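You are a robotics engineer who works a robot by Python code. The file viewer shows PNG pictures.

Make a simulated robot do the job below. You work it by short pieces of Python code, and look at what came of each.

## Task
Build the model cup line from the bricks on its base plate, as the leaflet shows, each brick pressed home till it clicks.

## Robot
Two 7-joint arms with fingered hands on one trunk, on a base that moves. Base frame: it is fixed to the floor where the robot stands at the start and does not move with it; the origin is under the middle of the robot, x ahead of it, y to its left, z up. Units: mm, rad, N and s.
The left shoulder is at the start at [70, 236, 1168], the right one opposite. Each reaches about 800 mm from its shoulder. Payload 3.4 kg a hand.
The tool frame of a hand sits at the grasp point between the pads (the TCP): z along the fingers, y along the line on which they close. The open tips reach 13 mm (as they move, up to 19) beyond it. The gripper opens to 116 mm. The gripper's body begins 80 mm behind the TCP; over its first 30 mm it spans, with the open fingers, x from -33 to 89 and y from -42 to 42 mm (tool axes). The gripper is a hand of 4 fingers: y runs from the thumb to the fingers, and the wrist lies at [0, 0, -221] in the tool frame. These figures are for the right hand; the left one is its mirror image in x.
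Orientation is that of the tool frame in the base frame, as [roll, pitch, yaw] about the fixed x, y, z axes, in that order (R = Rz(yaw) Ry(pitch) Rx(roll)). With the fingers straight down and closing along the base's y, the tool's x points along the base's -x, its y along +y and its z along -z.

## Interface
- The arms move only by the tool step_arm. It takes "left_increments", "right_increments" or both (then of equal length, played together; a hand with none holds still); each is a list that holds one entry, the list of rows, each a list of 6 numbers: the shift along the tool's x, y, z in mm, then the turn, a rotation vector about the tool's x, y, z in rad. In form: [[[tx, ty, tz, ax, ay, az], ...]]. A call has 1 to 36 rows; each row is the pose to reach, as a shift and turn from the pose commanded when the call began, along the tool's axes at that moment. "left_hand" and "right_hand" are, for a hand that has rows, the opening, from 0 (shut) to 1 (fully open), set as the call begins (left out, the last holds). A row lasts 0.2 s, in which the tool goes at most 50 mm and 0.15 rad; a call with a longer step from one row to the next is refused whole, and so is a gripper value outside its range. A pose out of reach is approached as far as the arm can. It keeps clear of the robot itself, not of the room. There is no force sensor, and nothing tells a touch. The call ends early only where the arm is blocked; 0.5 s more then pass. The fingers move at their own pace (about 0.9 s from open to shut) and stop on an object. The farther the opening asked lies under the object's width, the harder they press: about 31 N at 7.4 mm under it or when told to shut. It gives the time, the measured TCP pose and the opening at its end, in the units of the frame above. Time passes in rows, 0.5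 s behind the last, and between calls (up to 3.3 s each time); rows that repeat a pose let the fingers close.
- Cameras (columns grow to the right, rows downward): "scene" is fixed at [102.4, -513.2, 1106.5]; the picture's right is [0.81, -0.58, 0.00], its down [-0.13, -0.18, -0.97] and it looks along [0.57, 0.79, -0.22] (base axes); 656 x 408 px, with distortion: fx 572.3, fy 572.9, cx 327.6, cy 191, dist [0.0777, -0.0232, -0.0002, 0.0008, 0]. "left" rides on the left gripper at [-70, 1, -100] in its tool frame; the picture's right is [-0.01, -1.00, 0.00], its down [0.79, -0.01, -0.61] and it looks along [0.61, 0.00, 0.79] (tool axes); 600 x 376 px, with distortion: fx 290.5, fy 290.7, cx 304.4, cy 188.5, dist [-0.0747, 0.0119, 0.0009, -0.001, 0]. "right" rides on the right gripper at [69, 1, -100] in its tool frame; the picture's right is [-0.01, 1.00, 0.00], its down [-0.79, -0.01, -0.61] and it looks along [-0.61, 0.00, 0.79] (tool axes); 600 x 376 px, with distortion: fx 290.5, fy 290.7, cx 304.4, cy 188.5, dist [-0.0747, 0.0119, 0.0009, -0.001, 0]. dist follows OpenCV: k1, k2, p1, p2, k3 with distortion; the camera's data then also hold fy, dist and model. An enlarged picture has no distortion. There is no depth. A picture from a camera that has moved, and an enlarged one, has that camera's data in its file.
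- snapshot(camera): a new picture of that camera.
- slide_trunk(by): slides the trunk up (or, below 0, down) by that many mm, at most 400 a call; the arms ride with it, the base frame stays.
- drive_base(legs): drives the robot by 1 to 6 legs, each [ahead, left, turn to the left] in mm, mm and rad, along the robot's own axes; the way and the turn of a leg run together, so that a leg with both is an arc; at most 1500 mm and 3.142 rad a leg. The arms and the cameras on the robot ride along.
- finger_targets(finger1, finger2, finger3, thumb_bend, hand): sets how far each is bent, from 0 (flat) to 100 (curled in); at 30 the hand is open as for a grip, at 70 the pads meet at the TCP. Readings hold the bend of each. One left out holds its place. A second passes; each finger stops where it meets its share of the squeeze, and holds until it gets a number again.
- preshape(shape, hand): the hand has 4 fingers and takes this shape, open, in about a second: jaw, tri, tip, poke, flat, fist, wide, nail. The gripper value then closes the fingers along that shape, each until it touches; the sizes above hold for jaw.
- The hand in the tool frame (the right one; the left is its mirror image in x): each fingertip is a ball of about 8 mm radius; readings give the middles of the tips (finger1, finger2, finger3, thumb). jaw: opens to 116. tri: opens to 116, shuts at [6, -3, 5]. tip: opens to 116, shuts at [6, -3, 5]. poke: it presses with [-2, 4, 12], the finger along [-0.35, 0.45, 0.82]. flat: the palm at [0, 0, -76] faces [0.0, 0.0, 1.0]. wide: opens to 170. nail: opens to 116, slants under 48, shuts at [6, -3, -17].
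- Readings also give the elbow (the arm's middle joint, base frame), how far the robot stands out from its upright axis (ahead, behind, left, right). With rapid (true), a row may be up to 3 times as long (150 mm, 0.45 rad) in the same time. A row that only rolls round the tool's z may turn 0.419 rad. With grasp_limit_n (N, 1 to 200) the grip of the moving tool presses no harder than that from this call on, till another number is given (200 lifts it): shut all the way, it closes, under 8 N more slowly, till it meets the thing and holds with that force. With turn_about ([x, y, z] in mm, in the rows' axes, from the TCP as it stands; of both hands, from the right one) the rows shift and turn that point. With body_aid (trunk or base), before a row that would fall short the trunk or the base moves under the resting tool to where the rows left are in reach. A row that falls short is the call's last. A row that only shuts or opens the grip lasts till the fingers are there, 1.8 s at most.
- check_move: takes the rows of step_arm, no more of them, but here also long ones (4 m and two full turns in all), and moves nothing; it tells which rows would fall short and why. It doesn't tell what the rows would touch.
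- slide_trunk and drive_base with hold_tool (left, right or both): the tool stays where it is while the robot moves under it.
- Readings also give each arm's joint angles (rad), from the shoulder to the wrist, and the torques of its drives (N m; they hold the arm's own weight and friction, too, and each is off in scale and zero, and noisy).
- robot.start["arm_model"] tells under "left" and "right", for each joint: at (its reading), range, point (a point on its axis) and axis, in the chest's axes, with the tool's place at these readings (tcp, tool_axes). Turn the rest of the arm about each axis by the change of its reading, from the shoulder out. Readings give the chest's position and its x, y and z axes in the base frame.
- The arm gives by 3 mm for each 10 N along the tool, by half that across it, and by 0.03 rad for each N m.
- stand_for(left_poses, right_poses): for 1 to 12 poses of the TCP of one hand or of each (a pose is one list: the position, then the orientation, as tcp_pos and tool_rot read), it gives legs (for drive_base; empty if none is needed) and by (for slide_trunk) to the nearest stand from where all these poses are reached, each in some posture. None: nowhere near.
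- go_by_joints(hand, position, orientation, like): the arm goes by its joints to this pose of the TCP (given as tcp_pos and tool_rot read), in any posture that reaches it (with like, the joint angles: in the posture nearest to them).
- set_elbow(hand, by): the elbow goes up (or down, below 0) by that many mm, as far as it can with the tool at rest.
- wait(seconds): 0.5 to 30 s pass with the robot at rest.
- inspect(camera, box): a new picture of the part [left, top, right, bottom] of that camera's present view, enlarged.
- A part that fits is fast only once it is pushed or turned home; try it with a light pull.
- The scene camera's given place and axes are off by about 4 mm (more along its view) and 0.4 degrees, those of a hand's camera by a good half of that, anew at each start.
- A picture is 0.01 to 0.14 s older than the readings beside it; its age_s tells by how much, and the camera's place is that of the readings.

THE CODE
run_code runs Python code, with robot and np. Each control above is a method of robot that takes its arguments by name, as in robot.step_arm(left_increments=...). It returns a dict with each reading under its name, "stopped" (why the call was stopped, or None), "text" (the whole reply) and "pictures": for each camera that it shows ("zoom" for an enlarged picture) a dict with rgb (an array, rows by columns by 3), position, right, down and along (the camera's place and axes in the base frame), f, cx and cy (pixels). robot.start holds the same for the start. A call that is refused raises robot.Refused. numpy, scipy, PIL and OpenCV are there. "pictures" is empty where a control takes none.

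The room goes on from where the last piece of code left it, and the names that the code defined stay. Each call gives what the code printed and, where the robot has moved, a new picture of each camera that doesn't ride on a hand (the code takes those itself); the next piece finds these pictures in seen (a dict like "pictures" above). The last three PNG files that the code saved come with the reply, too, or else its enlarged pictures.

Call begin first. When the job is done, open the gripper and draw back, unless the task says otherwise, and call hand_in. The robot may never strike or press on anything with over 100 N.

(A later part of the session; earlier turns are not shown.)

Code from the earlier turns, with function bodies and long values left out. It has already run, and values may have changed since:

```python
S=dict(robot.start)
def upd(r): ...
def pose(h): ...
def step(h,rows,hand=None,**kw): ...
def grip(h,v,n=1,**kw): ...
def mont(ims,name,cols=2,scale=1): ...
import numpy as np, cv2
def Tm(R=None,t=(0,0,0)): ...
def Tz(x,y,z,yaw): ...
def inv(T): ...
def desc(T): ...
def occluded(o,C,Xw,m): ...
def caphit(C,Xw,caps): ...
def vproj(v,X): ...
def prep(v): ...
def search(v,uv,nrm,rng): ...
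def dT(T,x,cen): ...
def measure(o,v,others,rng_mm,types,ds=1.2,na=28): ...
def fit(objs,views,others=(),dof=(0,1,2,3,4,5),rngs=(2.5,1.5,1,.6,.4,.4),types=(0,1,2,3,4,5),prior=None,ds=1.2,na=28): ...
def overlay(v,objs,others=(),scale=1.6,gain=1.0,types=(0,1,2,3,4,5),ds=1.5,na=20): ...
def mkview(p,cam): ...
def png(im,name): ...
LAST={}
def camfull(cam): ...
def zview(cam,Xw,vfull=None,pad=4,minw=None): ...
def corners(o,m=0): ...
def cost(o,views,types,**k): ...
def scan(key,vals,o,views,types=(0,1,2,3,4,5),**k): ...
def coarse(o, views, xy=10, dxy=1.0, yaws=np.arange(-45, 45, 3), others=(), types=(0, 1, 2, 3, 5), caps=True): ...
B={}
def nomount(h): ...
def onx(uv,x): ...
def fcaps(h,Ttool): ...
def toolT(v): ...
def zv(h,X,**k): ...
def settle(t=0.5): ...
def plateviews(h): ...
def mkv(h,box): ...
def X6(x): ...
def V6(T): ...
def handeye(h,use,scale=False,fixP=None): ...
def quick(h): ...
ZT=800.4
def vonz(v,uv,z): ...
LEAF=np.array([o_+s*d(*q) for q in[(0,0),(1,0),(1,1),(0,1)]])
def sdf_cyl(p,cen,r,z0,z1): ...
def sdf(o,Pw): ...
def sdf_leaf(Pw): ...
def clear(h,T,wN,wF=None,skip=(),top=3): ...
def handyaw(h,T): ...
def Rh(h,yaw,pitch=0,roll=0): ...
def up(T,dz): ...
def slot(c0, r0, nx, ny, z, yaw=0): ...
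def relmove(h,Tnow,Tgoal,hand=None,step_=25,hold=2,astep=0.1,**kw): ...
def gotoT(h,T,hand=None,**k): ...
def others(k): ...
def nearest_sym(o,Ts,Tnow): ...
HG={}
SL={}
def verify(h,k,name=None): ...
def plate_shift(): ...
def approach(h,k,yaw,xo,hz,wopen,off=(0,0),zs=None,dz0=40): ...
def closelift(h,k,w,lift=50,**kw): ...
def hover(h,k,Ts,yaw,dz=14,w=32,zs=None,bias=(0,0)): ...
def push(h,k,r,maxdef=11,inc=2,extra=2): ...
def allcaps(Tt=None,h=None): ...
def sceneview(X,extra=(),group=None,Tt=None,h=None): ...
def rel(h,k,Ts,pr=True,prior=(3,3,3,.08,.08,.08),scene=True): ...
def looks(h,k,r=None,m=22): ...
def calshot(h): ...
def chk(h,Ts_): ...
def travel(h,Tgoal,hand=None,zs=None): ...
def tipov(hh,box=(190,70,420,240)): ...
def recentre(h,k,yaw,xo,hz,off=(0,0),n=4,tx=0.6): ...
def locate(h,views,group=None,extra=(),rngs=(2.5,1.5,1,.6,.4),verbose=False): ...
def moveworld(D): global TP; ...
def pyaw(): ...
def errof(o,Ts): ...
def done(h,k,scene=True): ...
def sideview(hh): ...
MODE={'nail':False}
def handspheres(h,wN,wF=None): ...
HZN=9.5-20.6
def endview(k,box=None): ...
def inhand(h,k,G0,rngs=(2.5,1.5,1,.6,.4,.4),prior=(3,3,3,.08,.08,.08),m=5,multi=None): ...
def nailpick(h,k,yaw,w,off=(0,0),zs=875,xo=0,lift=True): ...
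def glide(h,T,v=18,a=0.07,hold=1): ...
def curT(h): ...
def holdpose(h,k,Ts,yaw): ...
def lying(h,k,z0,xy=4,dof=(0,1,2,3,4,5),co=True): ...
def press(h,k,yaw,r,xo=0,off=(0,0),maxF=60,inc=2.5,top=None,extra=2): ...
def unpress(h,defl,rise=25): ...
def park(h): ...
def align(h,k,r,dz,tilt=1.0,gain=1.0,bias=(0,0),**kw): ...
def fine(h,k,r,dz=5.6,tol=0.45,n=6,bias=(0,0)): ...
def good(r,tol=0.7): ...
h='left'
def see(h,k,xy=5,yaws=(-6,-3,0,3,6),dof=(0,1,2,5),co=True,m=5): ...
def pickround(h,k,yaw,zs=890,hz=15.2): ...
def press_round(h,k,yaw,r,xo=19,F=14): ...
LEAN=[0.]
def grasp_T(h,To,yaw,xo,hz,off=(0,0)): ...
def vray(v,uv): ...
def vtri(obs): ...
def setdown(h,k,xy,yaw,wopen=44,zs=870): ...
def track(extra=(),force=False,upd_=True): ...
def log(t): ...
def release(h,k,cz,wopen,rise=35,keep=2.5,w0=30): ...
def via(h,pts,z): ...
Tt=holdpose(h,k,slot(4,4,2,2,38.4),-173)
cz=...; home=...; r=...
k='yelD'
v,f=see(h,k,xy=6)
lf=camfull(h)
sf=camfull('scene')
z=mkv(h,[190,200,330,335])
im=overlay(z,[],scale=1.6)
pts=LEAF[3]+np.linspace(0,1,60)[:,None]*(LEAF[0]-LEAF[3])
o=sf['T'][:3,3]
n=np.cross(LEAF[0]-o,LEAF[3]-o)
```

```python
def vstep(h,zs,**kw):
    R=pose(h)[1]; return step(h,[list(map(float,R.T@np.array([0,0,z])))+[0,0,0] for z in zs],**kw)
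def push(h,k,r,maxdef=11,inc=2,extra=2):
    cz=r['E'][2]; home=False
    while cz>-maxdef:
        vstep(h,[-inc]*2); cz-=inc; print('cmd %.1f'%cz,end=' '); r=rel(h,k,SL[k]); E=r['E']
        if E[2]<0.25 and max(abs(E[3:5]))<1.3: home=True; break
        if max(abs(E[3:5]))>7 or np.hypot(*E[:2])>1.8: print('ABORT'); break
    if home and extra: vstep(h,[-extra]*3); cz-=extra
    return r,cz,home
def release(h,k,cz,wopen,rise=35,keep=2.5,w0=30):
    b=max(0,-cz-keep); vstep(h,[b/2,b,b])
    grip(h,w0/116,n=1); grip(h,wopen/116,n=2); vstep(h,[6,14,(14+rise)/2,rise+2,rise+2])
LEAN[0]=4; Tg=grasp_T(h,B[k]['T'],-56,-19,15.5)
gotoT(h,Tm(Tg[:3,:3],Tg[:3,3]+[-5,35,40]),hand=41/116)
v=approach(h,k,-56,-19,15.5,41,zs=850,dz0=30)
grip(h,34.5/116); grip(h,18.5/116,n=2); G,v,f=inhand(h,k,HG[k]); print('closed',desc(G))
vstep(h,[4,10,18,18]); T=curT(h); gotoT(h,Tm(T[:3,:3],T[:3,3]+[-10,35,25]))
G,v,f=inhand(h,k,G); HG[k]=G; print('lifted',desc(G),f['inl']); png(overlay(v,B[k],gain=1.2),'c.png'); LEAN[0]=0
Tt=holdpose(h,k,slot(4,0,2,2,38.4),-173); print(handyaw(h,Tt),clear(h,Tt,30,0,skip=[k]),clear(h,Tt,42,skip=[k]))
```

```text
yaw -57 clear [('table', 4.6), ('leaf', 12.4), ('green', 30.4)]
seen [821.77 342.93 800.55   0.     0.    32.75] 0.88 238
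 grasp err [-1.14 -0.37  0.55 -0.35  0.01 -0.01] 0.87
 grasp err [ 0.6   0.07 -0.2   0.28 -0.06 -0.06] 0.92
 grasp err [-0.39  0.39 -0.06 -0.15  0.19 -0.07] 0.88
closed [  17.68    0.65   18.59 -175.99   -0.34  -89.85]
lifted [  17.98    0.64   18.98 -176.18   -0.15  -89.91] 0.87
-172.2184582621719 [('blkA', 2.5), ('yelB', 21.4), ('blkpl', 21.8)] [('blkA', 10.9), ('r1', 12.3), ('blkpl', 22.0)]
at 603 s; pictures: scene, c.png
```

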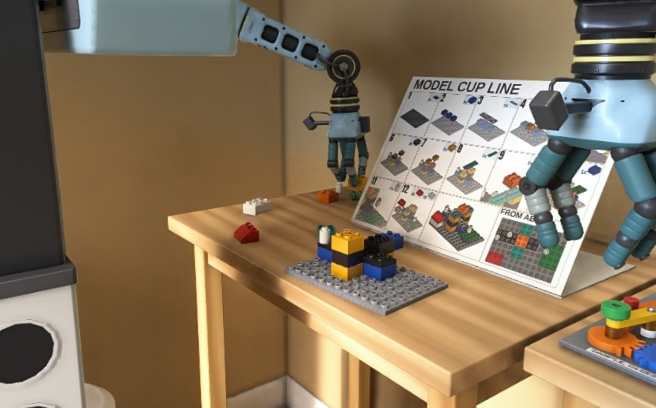

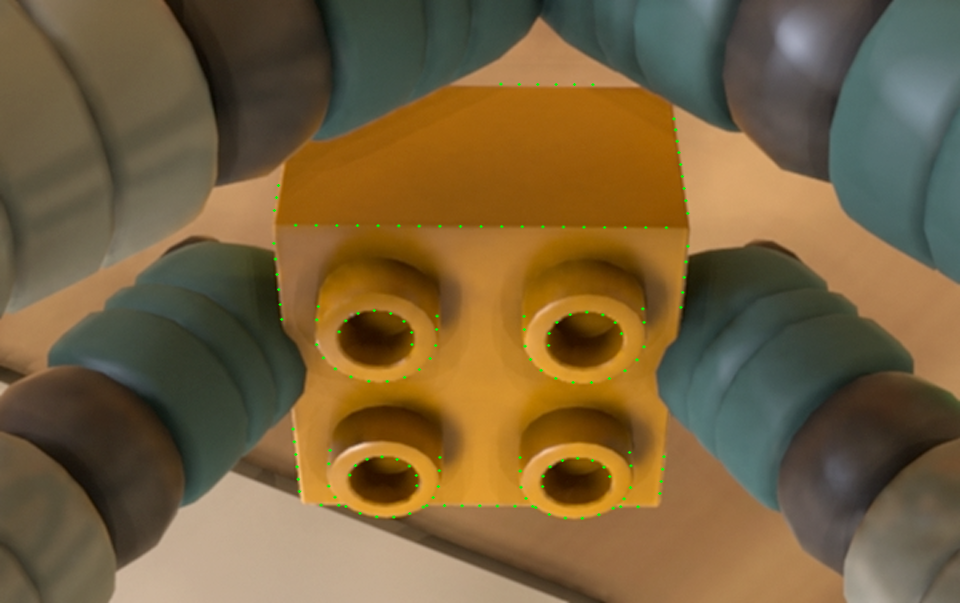

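```python
via(h,[((690,410),-60),((625,270),-105)],900); via(h,[(Tt[:2,3],Tt[:3,:3])],912)
gotoT(h,up(Tt,15)); r=rel(h,k,SL[k]); align(h,k,r,8,step_=8); r=rel(h,k,SL[k])
r=fine(h,k,r); home=False
if good(r):
    r,cz,home=push(h,k,r,maxdef=10,extra=2); print(home,cz)
looks(h,k,r)
if home: release(h,k,cz,41); done(h,k)
```

```text
err [-2.17  1.52 15.26  0.08 -0.88  0.56] inhand [  18.24    0.34   19.32 -176.13    0.58] mono dz -0.51 q 0.91 476 0.85 711
err [-0.18 -0.34  7.92 -0.18  0.47  0.06] inhand [  18.38    0.5    19.35 -176.3     0.31] mono dz -0.53 q 0.88 479 0.86 701
err [-0.16 -0.75  5.97 -0.14  0.32 -0.03] inhand [  18.35    0.46   19.34 -176.27    0.38] mono dz -0.54 q 0.93 480 0.85 675
err [ 0.14  0.73  5.08  0.21  0.1  -0.01] inhand [  18.33    0.47   19.33 -176.25    0.33] mono dz -0.56 q 0.93 480 0.87 686
err [ 0.14 -0.46  5.75 -0.14 -0.25 -0.11] inhand [  18.31    0.41   19.34 -176.21    0.35] mono dz -0.53 q 0.94 480 0.86 668
err [ 0.08 -0.38  5.69 -0.14 -0.25 -0.1 ] inhand [  18.3     0.4    19.34 -176.2     0.36] mono dz -0.53 q 0.94 480 0.84 661
cmd 3.7 err [ 0.24 -0.13  3.77  0.34 -0.35 -0.05] inhand [  18.12    0.34   19.23 -175.72    0.49] mono dz -0.53 q 0.93 478 0.89 705
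cmd 1.7 err [ 0.23 -0.17  3.35  0.08 -0.16  0.14] inhand [  18.28    0.5    19.06 -175.98    0.32] mono dz -0.59 q 0.93 479 0.87 707
cmd -0.3 err [ 0.23 -0.17  3.06  0.56 -0.35  0.15] inhand [  18.1     0.55   18.62 -175.4     0.5 ] mono dz -0.55 q 0.93 486 0.88 705
cmd -2.3 err [ 0.24 -0.19  2.69  0.42 -0.56  0.03] inhand [  18.16    0.81   18.09 -175.4     0.69] mono dz -0.57 q 0.93 487 0.85 665
cmd -4.3 err [ 0.19 -0.11  0.49  0.58 -0.97  0.09] inhand [  18.07    0.68   18.09 -175.25    1.05] mono dz -0.50 q 0.92 483 0.88 648
cmd -6.3 err [ 0.24 -0.17 -0.04 -0.18 -0.28  0.13] inhand [  18.13    0.61   17.67 -175.94    0.37] mono dz -0.47 q 0.94 488 0.87 639
True -8.308409146540953
plate moved [-0.49 -0.06  0.13] 0.88 now [574.34  65.48 -82.18]
verify left yelD [ 0.12  0.43  0.86 -0.2   0.1  -0.08] 0.96 298
verify scene yelD [ 0.05 -0.07  0.06 -0.22 -0.15  0.  ] 0.89 268
at 625 s; pictures: scene, a.png, b.png
```

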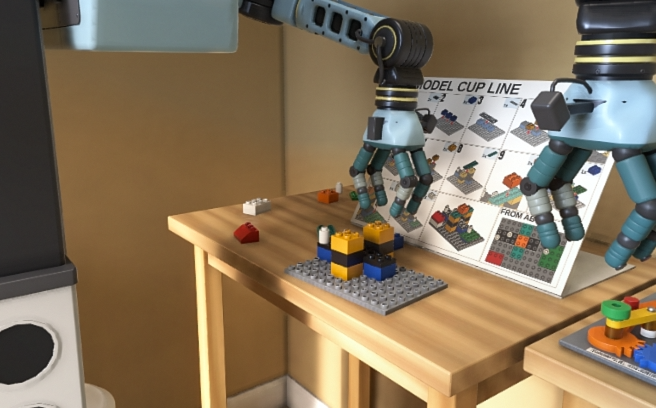

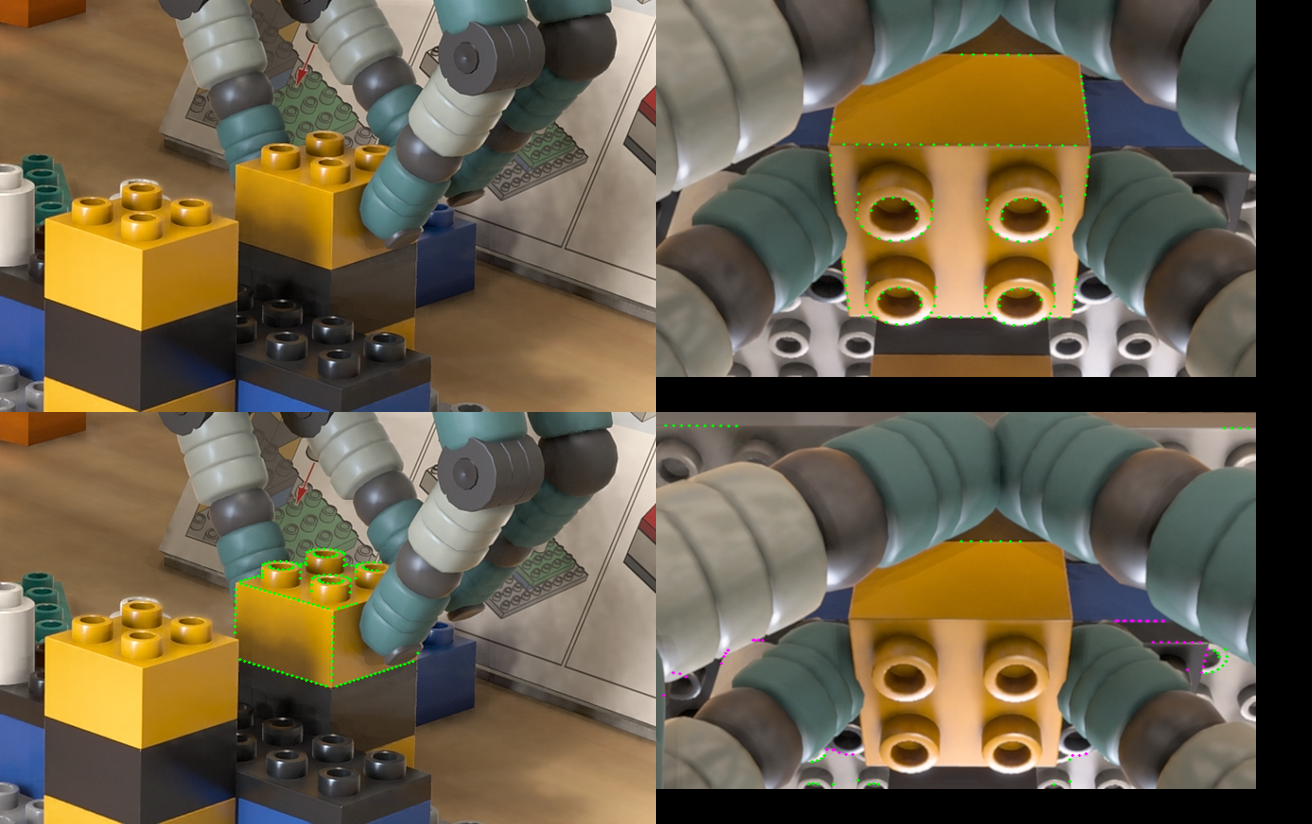

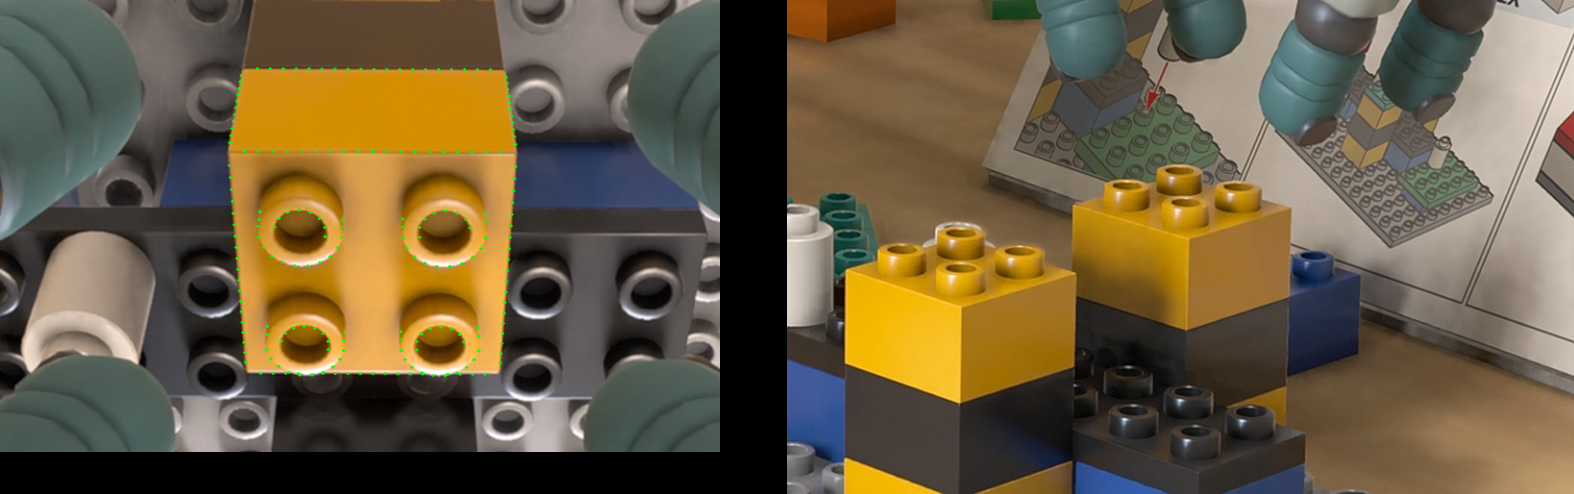

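```python
k='teal'; MODE['nail']=True
via(h,[((640,245),-121)],925); gotoT(h,Tm(Rh(h,-121),[643,247,880]))
upd(robot.preshape(shape='nail',hand=h)); grip(h,42/116)
print(clear(h,grasp_T(h,B[k]['T'],-121,0,HZN),42,skip=[k],top=4))
def nailpick(h,k,yaw,w,off=(0,0),zs=875,xo=0,F=5,dn=5,lift=(3,7,10,10,10)):
    Tg=grasp_T(h,B[k]['T'],yaw,xo,HZN,off); travel(h,up(Tg,35),hand=w/116,zs=zs)
    v,f=see(h,k,xy=7); print(desc(B[k]['T']),f['inl'])
    relmove(h,toolT(v),up(grasp_T(h,B[k]['T'],yaw,xo,HZN,off),12)); v,f=see(h,k,xy=3)
    relmove(h,toolT(v),up(grasp_T(h,B[k]['T'],yaw,xo,HZN,off),3),step_=6); recentre(h,k,yaw,xo,HZN+3,off,tx=1.5)
    step(h,[[0,0,2.5,0,0,0],[0,0,dn,0,0,0],[0,0,dn,0,0,0]]); v,f=see(h,k,xy=2,yaws=(-1,0,1)); print('down',desc(inv(toolT(v))@B[k]['T']))
    grip(h,0,n=3,grasp_limit_n=F); v,f=see(h,k,xy=2,yaws=(-1,0,1)); HG[k]=inv(toolT(v))@B[k]['T']; print('shut',desc(HG[k]),S[h+'_gripper_width'],S[h+'_fingertips'])
    step(h,[[0,0,-z,0,0,0] for z in lift]); print('w',S[h+'_gripper_width'],S[h+'_fingertips'])
    G,v,f=inhand(h,k,up(HG[k],2.5),multi=True); HG[k]=G; print('lifted',desc(G),f['inl'],desc(B[k]['T'])); return v
v=nailpick(h,k,-121,42,zs=830,F=14,dn=5.5)
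mont([overlay(v,B[k],scale=1.2,gain=1.3),endview(k)],'a.png')
```

```text
[('table', 0.8), ('leaf', 21.0), ('blueB', 23.4), ('red', 39.9)]
[642.96 246.92 799.61   0.     0.    58.51] 0.85
 grasp err [ 0.55  0.19 -0.52 -0.19  0.14 -0.08] 0.81
down [   0.1     0.36   -6.13 -179.69   -0.08 -179.96]
shut [  -0.3    -0.27   -7.74 -179.89   -0.17  179.41] 26.3 [[-19.1, 21.3, -18.5], [19.1, 20.1, -18.1], [18.8, -21.0, -18.2], [-18.8, -21.3, -17.7]]
w 22.1 [[-18.4, 18.1, -17.6], [18.8, 18.4, -17.9], [19.5, -18.1, -18.2], [-18.9, -17.7, -18.4]]
lifted [   0.09   -0.22   -4.23 -179.62    0.12 -179.79] 0.88 [644.36 245.57 804.92   0.19  -0.3   58.48]
at 639 s; pictures: scene, a.png
```

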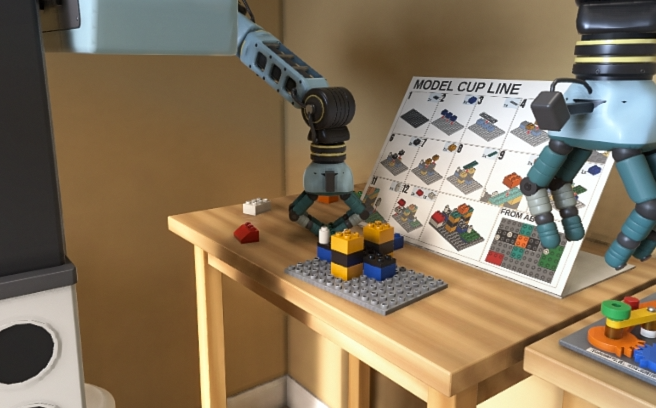

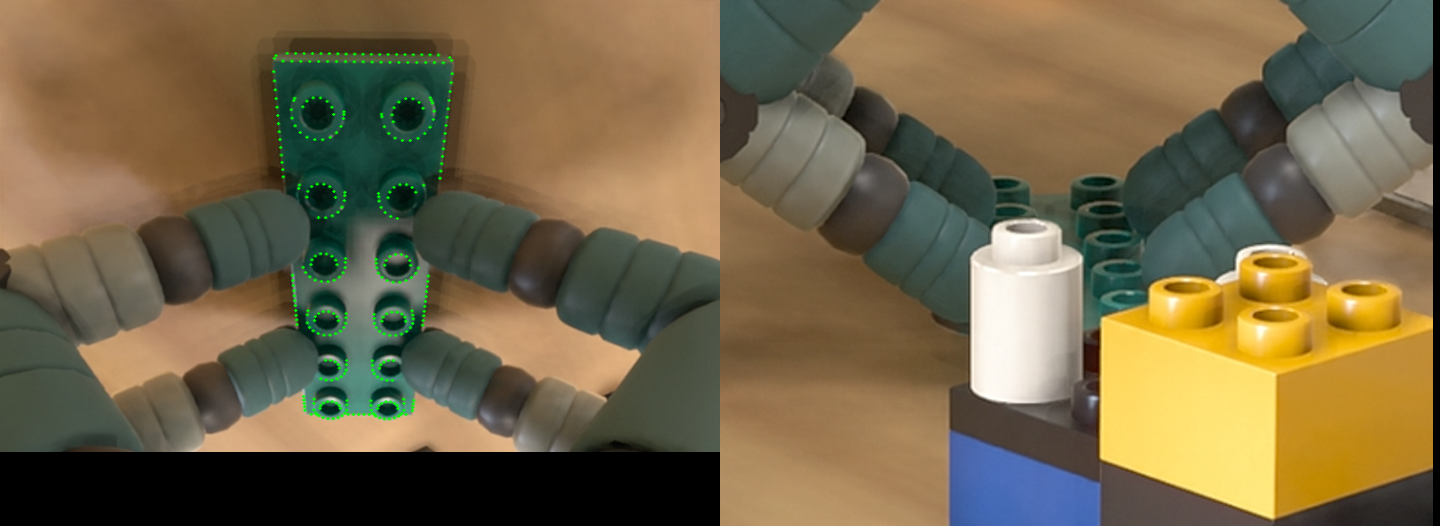

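```python
def chkG(t):
    G,v,f=inhand(h,k,HG[k],multi=True); HG[k]=G; print(t,desc(G),f['inl'],S[h+'_gripper_width'],S['chest position']); return v
for i in range(2):
    step(h,[[8,0,0,0,0,0],[0,8,0,0,0,0],[-8,0,0,0,0,0],[0,-8,0,0,0,0],[0,0,0,0,0,0]]*2); chkG('side')
    step(h,[[0,0,-12,0,0,0],[0,0,0,0,0,0]]*3); chkG('updown')
    step(h,[[0,0,0,0,0,.1],[0,0,0,0,0,0],[0,0,0,0,0,-.1],[0,0,0,0,0,0]]); chkG('turn')
    settle(10); v=chkG('wait')
png(overlay(v,B[k],scale=1.2,gain=1.3),'a.png')
```

```text
side [   0.08   -0.23   -4.22 -179.6     0.16 -179.68] 0.88 22.1 [264.7, 144.3, 1256.7]
updown [   0.09   -0.18   -4.19 -179.76    0.13 -179.76] 0.88 21.7 [265.1, 143.9, 1256.7]
turn [   0.09   -0.2    -4.15 -179.87    0.1  -179.73] 0.87 21.7 [264.9, 143.9, 1257.2]
wait [   0.13   -0.31   -3.87 -179.94   -0.23 -179.7 ] 0.85 21.2 [265.0, 143.8, 1257.2]
side [   0.13   -0.36   -3.83 -179.83   -0.25 -179.7 ] 0.87 21.2 [264.7, 144.2, 1257.2]
updown [   0.14   -0.35   -3.82 -179.76   -0.22 -179.75] 0.86 21.2 [263.7, 143.7, 1257.1]
turn [   0.12   -0.33   -3.86 -179.68   -0.18 -179.75] 0.89 21.2 [263.7, 143.7, 1257.1]
wait [   0.11   -0.32   -3.9   180.     -0.04 -179.74] 0.88 21.3 [263.6, 143.7, 1257.1]
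at 670 s; pictures: scene, a.png
```

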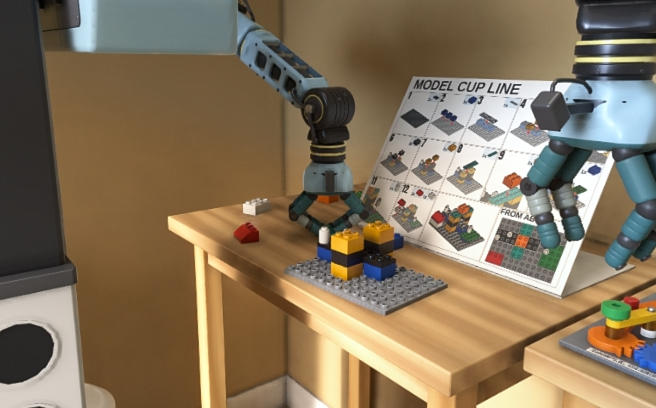

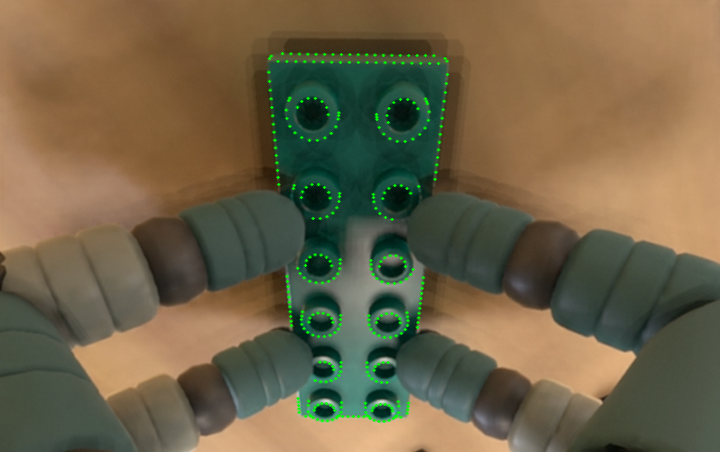

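```python
dz=B[k]['T'][2,3]-ZT; vstep(h,[-dz*.5,-dz-.5,-dz-.5]); grip(h,42/116,n=3); vstep(h,[5,15,25,25])
B[k]['T']=Tz(*B[k]['T'][:2,3],ZT,58.5)
v=nailpick(h,k,-121,42,zs=815,F=14,dn=5.5)
Tt=holdpose(h,k,slot(4,0,2,6,57.6,90),-172); print(handyaw(h,Tt),clear(h,Tt,30,skip=[k]),Tt[:3,3])
T=curT(h); print(chk(h,[Tm(T[:3,:3],[T[0,3],T[1,3],Tt[2,3]+20]),up(Tt,20),Tt]))
glide(h,Tm(T[:3,:3],[T[0,3],T[1,3],Tt[2,3]+20]),v=18); glide(h,up(Tt,18),v=20,a=.08); glide(h,up(Tt,11),v=4)
r=rel(h,k,SL[k]); looks(h,k,r,m=8)
```

```text
[644.23 246.62 800.25   0.     0.    58.31] 0.85
 grasp err [ 0.05  0.64 -0.73  0.09  0.19  0.25] 0.8
down [   0.61    0.83   -6.14 -179.94   -0.28 -179.73]
shut [  0.83   0.17  -7.98 179.99  -0.24 179.81] 26.1 [[-19.3, 20.3, -19.8], [18.9, 20.4, -18.4], [19.2, -20.3, -18.5], [-18.6, -19.7, -17.9]]
w 18.9 [[-19.3, 14.5, -19.3], [19.3, 17.7, -18.1], [19.8, -18.1, -18.0], [-19.8, -14.4, -19.1]]
lifted [   0.68   -0.13   -3.21 -179.44   -1.36 -179.87] 0.92 [644.64 244.71 804.42   0.62   1.05  58.57]
-172.03414897065852 [('yelA', 6.1), ('yelD', 6.4), ('r1', 18.4)] [588.75  83.71 861.21]
every row is in reach
err [-1.18 -0.65 11.6  -0.83  0.4   0.16] inhand [   0.79   -0.18   -3.13 -179.11   -1.82] mono dz -0.36 q 0.8 786 0.85 2442
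at 686 s; pictures: scene, a.png
```

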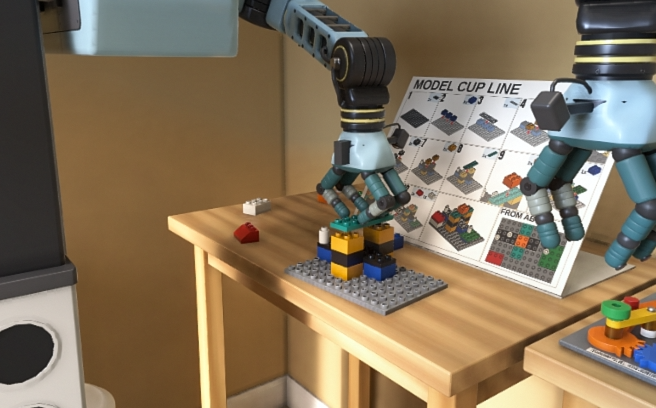

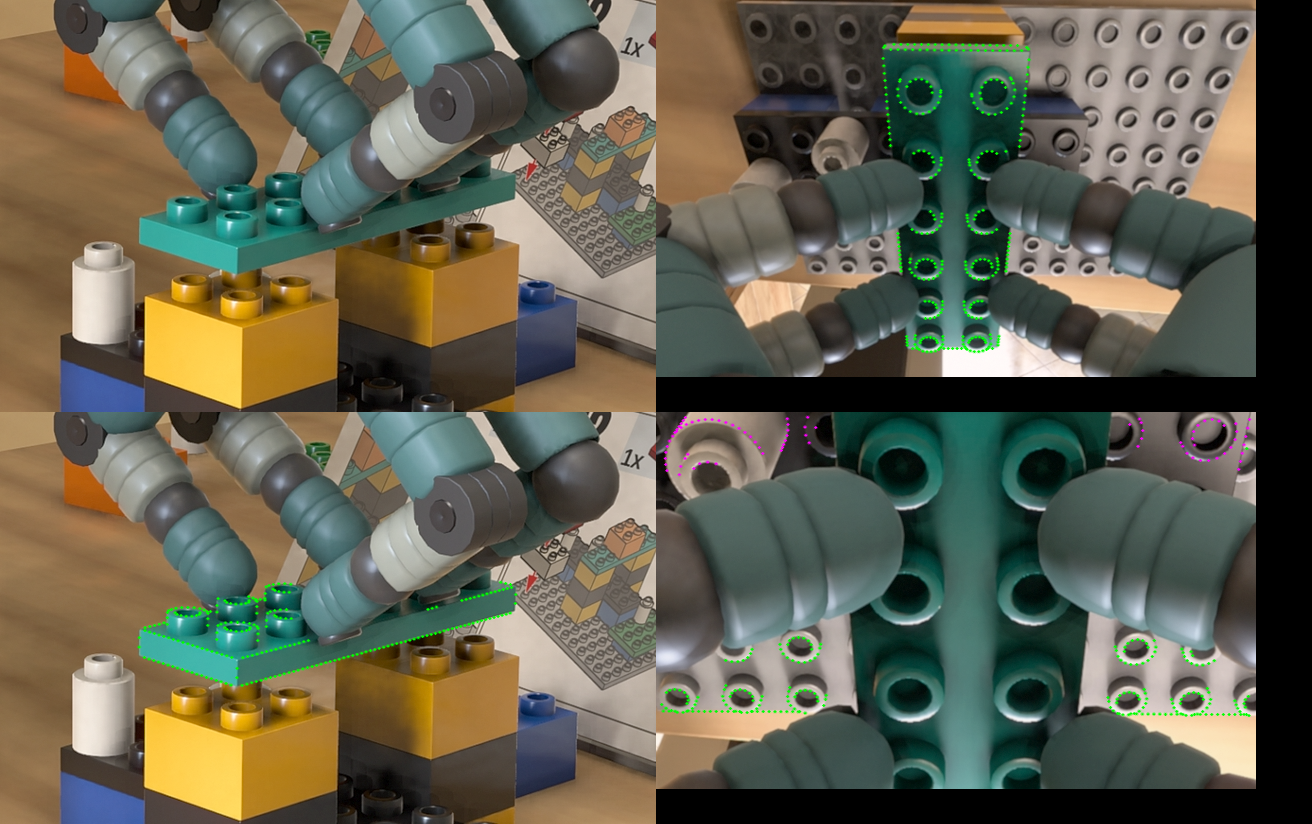

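```python
align(h,k,r,6.0,tilt=0.7,step_=1.5,astep=.005); r=rel(h,k,SL[k]); print(S['left_gripper_width'])
for i in range(3):
    if np.hypot(*r['E'][:2])<0.6 or S['left_gripper_width']<15: break
    align(h,k,r,5.6,tilt=0.5,step_=1.0,astep=.005,gain=.8); r=rel(h,k,SL[k])
if S['left_gripper_width']>15:
    d=r['E'][2]-2.5; vstep(h,[-d/3,-2*d/3,-d,-d]); r=rel(h,k,SL[k])
print(S['left_gripper_width']); looks(h,k,r,m=8)
```

```text
err [ 0.59 -0.31  5.41 -0.39 -0.16 -0.4 ] inhand [   0.84   -0.18   -2.98 -179.14   -2.02] mono dz -0.49 q 0.81 783 0.84 2304
18.8
err [ 0.75 -0.03  5.85 -0.06  0.4   0.15] inhand [   0.8    -0.16   -2.94 -179.02   -1.98] mono dz -0.48 q 0.83 778 0.84 2294
err [-0.37  0.14  5.36 -0.05  0.41  0.1 ] inhand [   0.73   -0.17   -2.99 -178.99   -1.96] mono dz -0.39 q 0.84 777 0.85 2260
err [-0.08 -0.04  3.5  -0.08  0.32 -0.02] inhand [   0.74   -0.17   -3.03 -179.06   -1.99] mono dz -0.34 q 0.82 775 0.84 2221
18.9
at 690 s; pictures: scene, a.png
```

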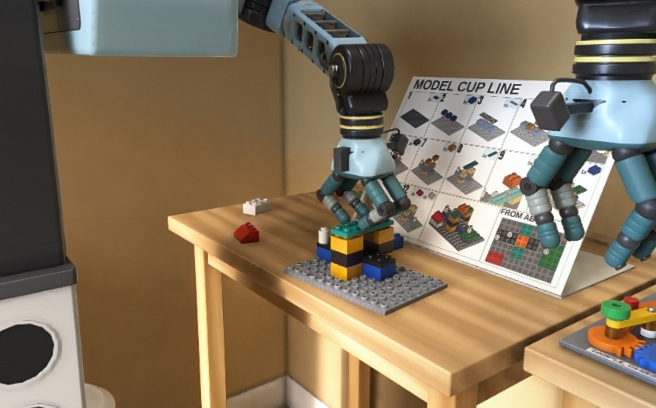

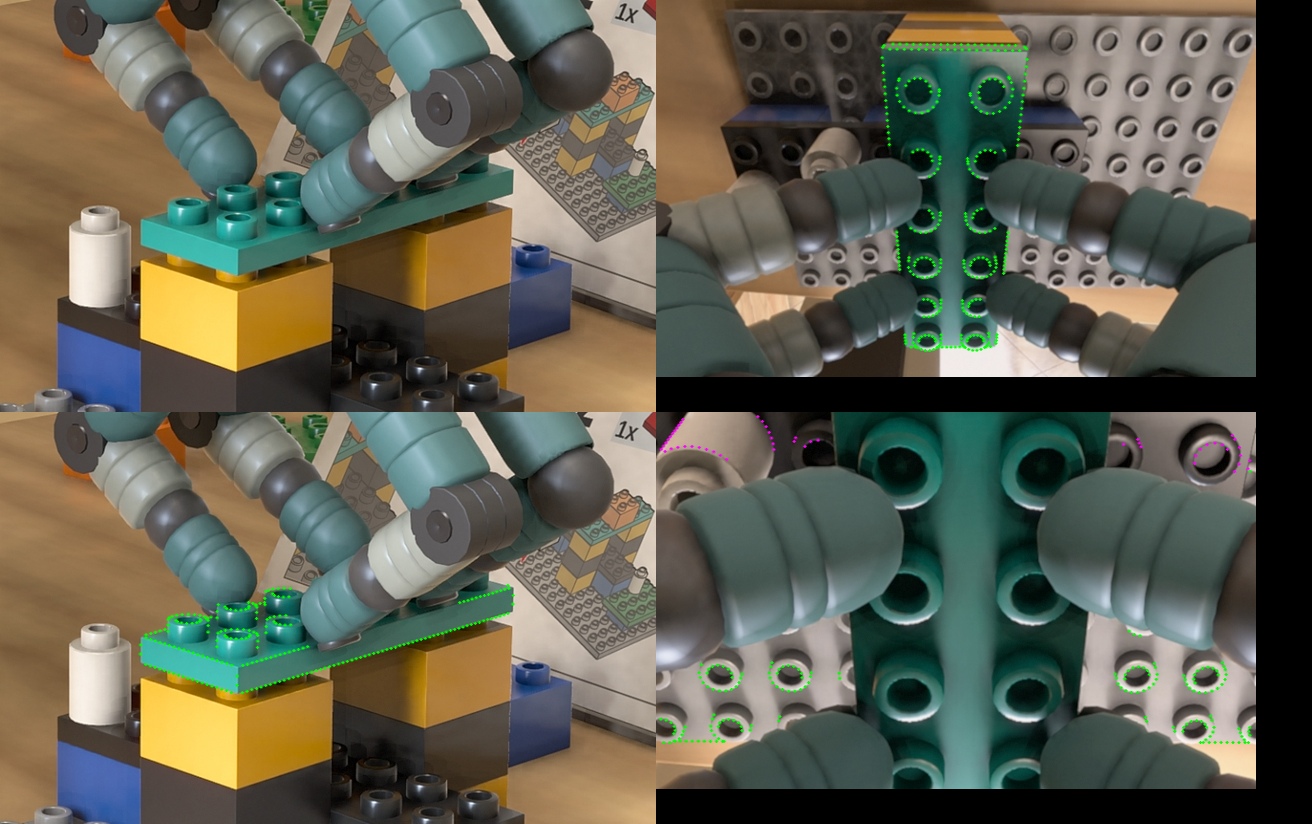

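```python
vstep(h,[0.6,0.6]); grip(h,32/116,n=2); grip(h,42/116,n=1); vstep(h,[5,15,30,45,52,52])
upd(robot.preshape(shape='jaw',hand=h)); MODE['nail']=False; grip(h,0,n=2,grasp_limit_n=200)
track([B[k]]); r=lying(h,k,3.5,xy=2)
assert np.hypot(*r['E'][:2])<0.7 and r['E'][2]<3.9
r,defl,home=press(h,k,-172,r,maxF=52); print(home,defl); looks(h,k,r,m=8)
```

```text
plate moved [-0.19 -0.44  0.12] 0.88 now [573.88  65.61 -82.06]
lies [-0.07 -0.05  3.4  -0.05  0.38 -0.  ] 0.87 1245 0.8 0.87 [ 0.14 -0.14 -0.03]
lies [-0.04 -0.    3.41 -0.02  0.31 -0.05] 0.87 1152 0.82 0.87 [ 0.15 -0.14 -0.04]
lies [-0.06 -0.01  3.41 -0.02  0.35 -0.05] 0.87 1053 0.82 0.87 [ 0.15 -0.14 -0.04]
start err [ 0.32 -0.17  0.55  0.09  0.26  0.3 ]
lies [-0.03 -0.03  3.39 -0.05  0.25 -0.06] 0.86 1036 0.85 0.87 [ 0.15 -0.15 -0.04]
   F~3 tool over part [ 0.79  0.49 24.53] [ 8.78 -0.54  5.46  0.56]
lies [-0.04 -0.04  3.25 -0.27 -0.45 -0.09] 0.87 1025 0.84 0.87 [ 0.16 -0.15 -0.03]
   F~9 tool over part [ 0.68  0.35 24.08] [ 6.89 -0.53  3.79  0.84]
lies [-0.   -0.05  2.99 -0.31 -1.18 -0.11] 0.87 1036 0.83 0.87 [ 0.18 -0.17 -0.04]
   F~16 tool over part [ 0.66  0.13 23.95] [ 5.69 -0.97  1.66  0.28]
lies [ 0.01 -0.06  2.31 -0.16 -3.1  -0.05] 0.87 1030 0.83 0.87 [ 0.2  -0.2  -0.04]
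   F~22 tool over part [ 0.71 -0.44 23.74] [ 3.9  -0.33  0.33  0.34]
lies [ 0.11 -0.07  1.18 -0.04 -4.68 -0.05] 0.87 1037 0.84 0.87 [ 0.21 -0.19 -0.04]
   F~26 tool over part [ 0.77 -0.96 23.68] [ 4.17 -1.02 -0.18 -0.52]
lies [ 0.06 -0.01  0.47 -0.06 -1.98 -0.15] 0.87 1029 0.84 0.87 [ 0.21 -0.18 -0.05]
   F~32 tool over part [ 0.68 -0.06 23.56] [ 3.09 -0.96 -1.93 -0.46]
lies [-0.02 -0.05 -0.08 -0.08 -0.05 -0.18] 0.84 1030 0.83 0.87 [ 0.25 -0.2  -0.05]
   F~38 tool over part [ 0.66  0.51 23.61] [ 1.89 -0.73 -2.71 -0.7 ]
True 13.464768863279232
at 706 s; pictures: scene, a.png
```

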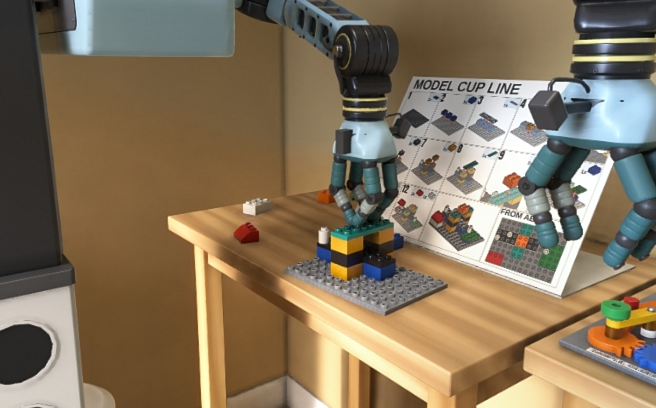

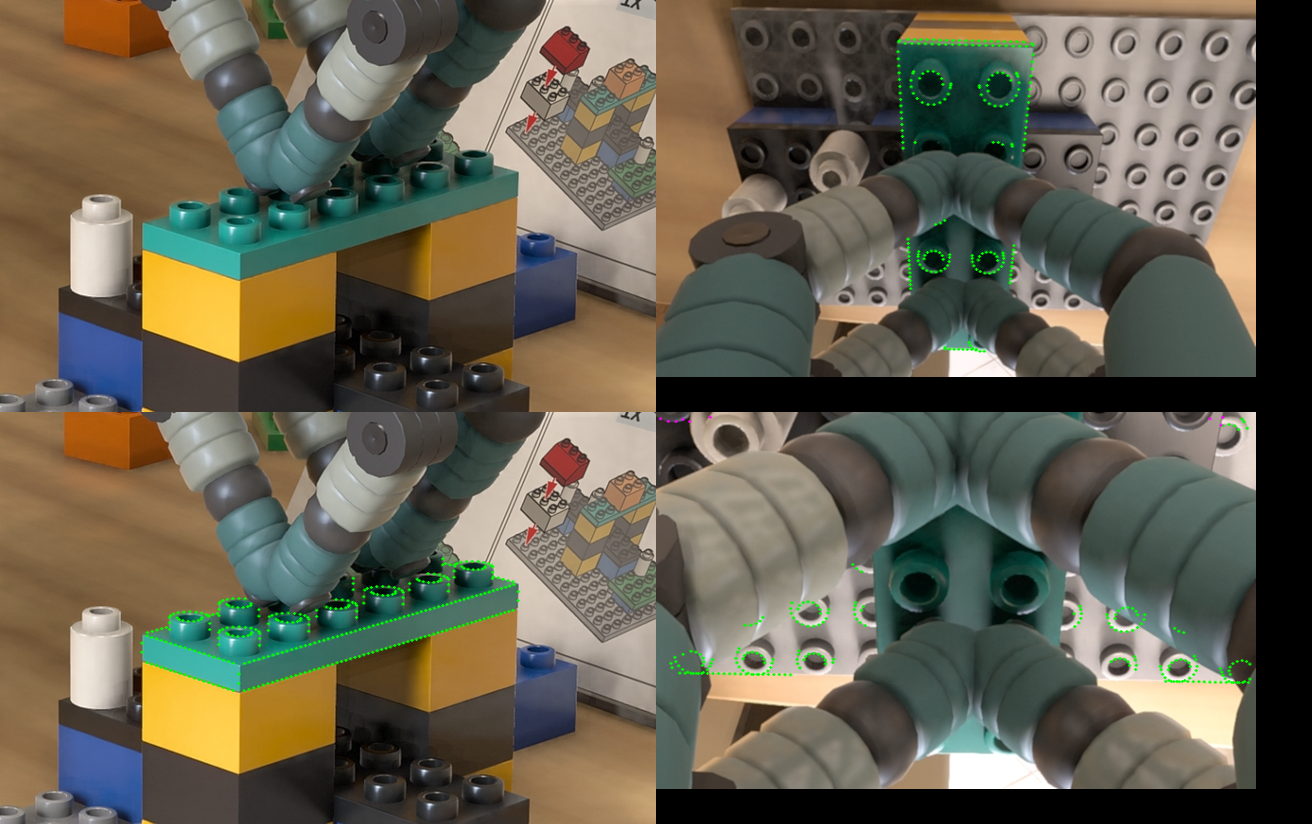

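```python
unpress(h,defl); grip(h,44/116); done(h,k)
k='orange'
for yw in(-78,12,-168): print(yw,clear(h,grasp_T(h,B[k]['T'],yw,19,15.2),44,skip=[k]))
via(h,[((630,250),-110),((740,430),-78)],925)
v=approach(h,k,-78,19,15.4,44,zs=880)
v=closelift(h,k,31.5); png(overlay(v,B[k],gain=1.2),'c.png')
Tt=holdpose(h,k,slot(4,2,2,2,64),-172); print(handyaw(h,Tt),clear(h,Tt,30,0,skip=[k]),clear(h,Tt,42,skip=[k]),Tt[:3,3])
```

```text
plate moved [ 0.08 -0.   -0.03] 0.89 now [573.89  65.53 -82.09]
verify left teal [-0.12  0.11  0.32  0.66  0.27 -0.14] 0.91 651
verify scene teal [ 0.02 -0.    0.01 -0.03 -0.17  0.  ] 0.82 544
-78 [('green', 4.3), ('table', 5.7), ('r3', 37.1)]
12 [('green', -0.8), ('table', 5.7), ('r3', 22.9)]
-168 [('table', 5.7), ('green', 30.8), ('r3', 60.6)]
yaw -78 clear [('green', 4.4), ('table', 5.9), ('r3', 37.1)]
seen [794.23 456.46 799.88   0.     0.    12.02] 0.9 222
 grasp err [ 0.4   0.18  0.86 -0.13  0.29 -0.23] 0.92
 grasp err [ 0.53  0.56  0.05 -0.05 -0.39  0.27] 0.92
closed [ -18.67    1.28   18.52 -179.71    2.02  -89.6 ] 0.9 [60.0, 73.0, 73.0, 61.0]
lifted [ -18.45    1.24   19.4  -179.34    1.26  -89.89] 0.9
-171.98473944000494 [('teal', 2.6), ('yelA', 9.0), ('yelD', 19.1)] [('teal', 10.7), ('yelA', 15.2), ('yelD', 21.0)] [569.72  79.39 890.38]
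at 723 s; pictures: scene, b.png, c.png
```

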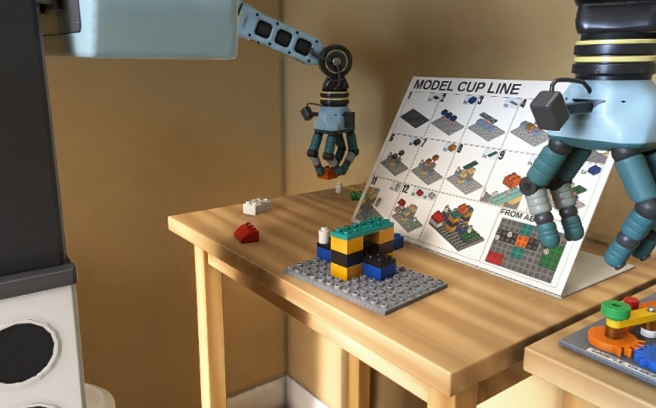

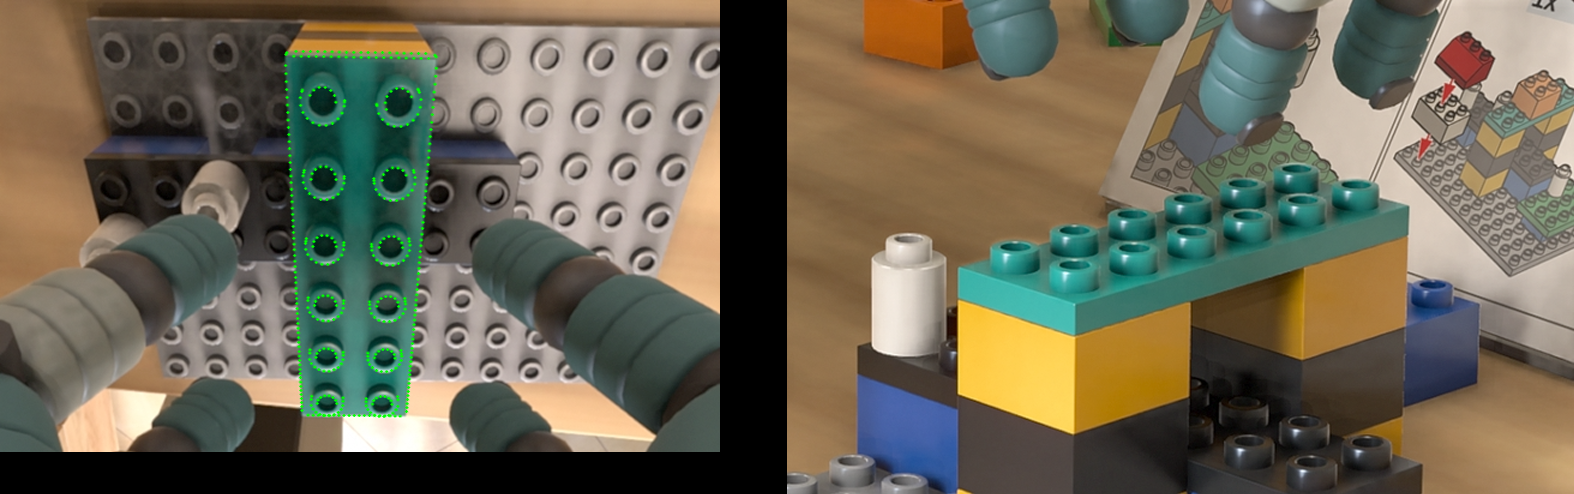

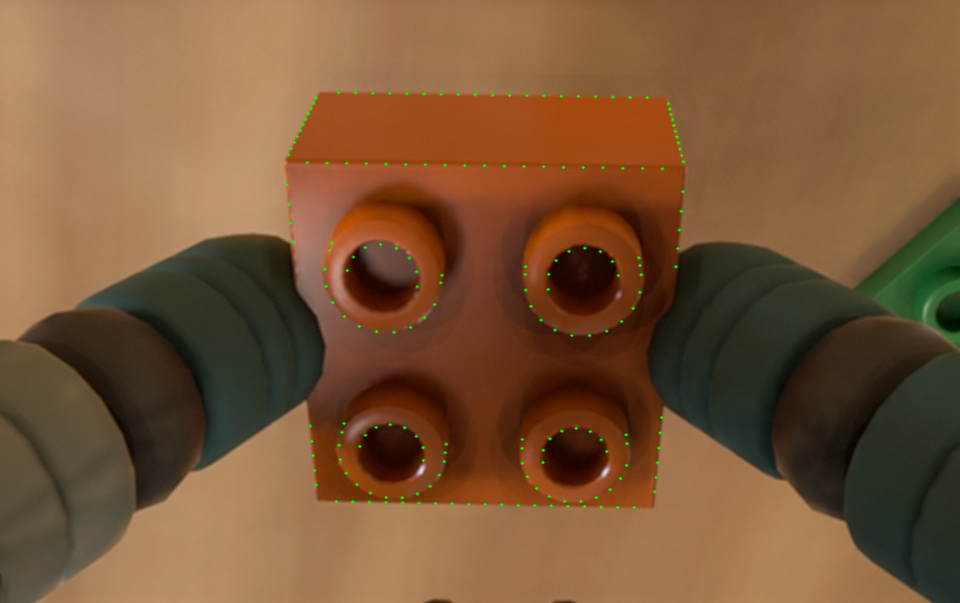

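```python
via(h,[((690,400),-80),((625,260),-110)],915); via(h,[(Tt[:2,3],Tt[:3,:3])],920)
gotoT(h,up(Tt,14)); r=rel(h,k,SL[k]); align(h,k,r,8,step_=8); r=rel(h,k,SL[k])
r=fine(h,k,r); home=False
if good(r):
    r,cz,home=push(h,k,r,maxdef=10,extra=2); print(home,cz)
looks(h,k,r)
if home: release(h,k,cz,41,keep=1.8); done(h,k)
```

```text
err [-1.45  0.92 14.87  0.03  1.09  0.36] inhand [ -18.75    1.02   19.3  -179.24    0.24] mono dz -0.31 q 0.9 371 0.84 1923
err [-0.61 -0.35  8.53 -0.39 -0.02 -0.14] inhand [ -18.8     1.     19.12 -179.29    0.36] mono dz -0.04 q 0.93 376 0.84 1875
err [ 0.81  0.28  5.77 -0.08 -0.28 -0.1 ] inhand [ -18.78    1.     19.13 -179.34    0.34] mono dz -0.03 q 0.95 374 0.83 1888
err [ 0.43 -0.53  5.52  0.2   0.07  0.34] inhand [ -18.77    1.     19.2  -179.3     0.38] mono dz -0.15 q 0.94 369 0.84 1887
err [-0.38 -0.28  5.26  0.07  0.17 -0.24] inhand [ -18.77    1.01   19.19 -179.3     0.31] mono dz -0.13 q 0.94 373 0.84 1874
err [-0.29 -0.35  5.28  0.07  0.17 -0.26] inhand [ -18.76    1.01   19.2  -179.29    0.32] mono dz -0.10 q 0.93 373 0.83 1869
err [-0.74  0.28  5.65 -0.36 -0.13  0.27] inhand [ -18.76    1.02   19.2  -179.31    0.3 ] mono dz -0.07 q 0.94 372 0.83 1857
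err [ 0.58 -0.13  5.51  0.34 -0.1   0.29] inhand [ -18.73    1.     19.32 -179.29    0.41] mono dz -0.31 q 0.92 370 0.84 1877
cmd 3.5 err [-0.01  0.15  3.79  0.48 -0.18  0.2 ] inhand [ -18.78    0.99   19.24 -179.17    0.45] mono dz -0.11 q 0.96 368 0.83 1859
cmd 1.5 err [ 0.02  0.15  3.41  0.02 -0.05  0.06] inhand [ -18.63    1.06   18.98 -179.65    0.32] mono dz -0.05 q 0.97 369 0.84 1862
cmd -0.5 err [-0.05  0.15  3.13  0.15  0.67  0.02] inhand [ -18.59    0.73   18.77 -179.68   -0.52] mono dz -0.24 q 0.96 372 0.84 1859
cmd -2.5 err [-0.02  0.14  2.89  0.04  1.39  0.05] inhand [ -18.52    0.68   18.45 -179.94   -1.23] mono dz -0.15 q 0.96 369 0.84 1858
cmd -4.5 err [-0.03  0.11  1.27 -0.31  2.06  0.06] inhand [-18.44   0.82  18.2  179.68  -1.87] mono dz -0.18 q 0.94 357 0.84 1826
cmd -6.5 err [-0.08  0.08  0.42  0.1   1.62 -0.03] inhand [ -18.46    0.96   17.97 -179.99   -1.45] mono dz -0.27 q 0.95 353 0.84 1816
cmd -8.5 err [-0.03  0.06 -0.04  0.14  0.08 -0.1 ] inhand [-18.38   1.24  17.31 179.84  -0.07] mono dz -0.27 q 0.96 341 0.84 1813
True -10.489935213661738
plate moved [ 0.29 -0.09 -0.05] 0.88 now [573.84  65.23 -82.14]
verify left orange [ 0.01  0.25  0.68 -0.05 -0.13 -0.1 ] 0.99 281
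verify scene orange [ 0.12  0.01 -0.01  0.02 -0.35 -0.  ] 0.85 250
at 747 s; pictures: scene, a.png, b.png
```

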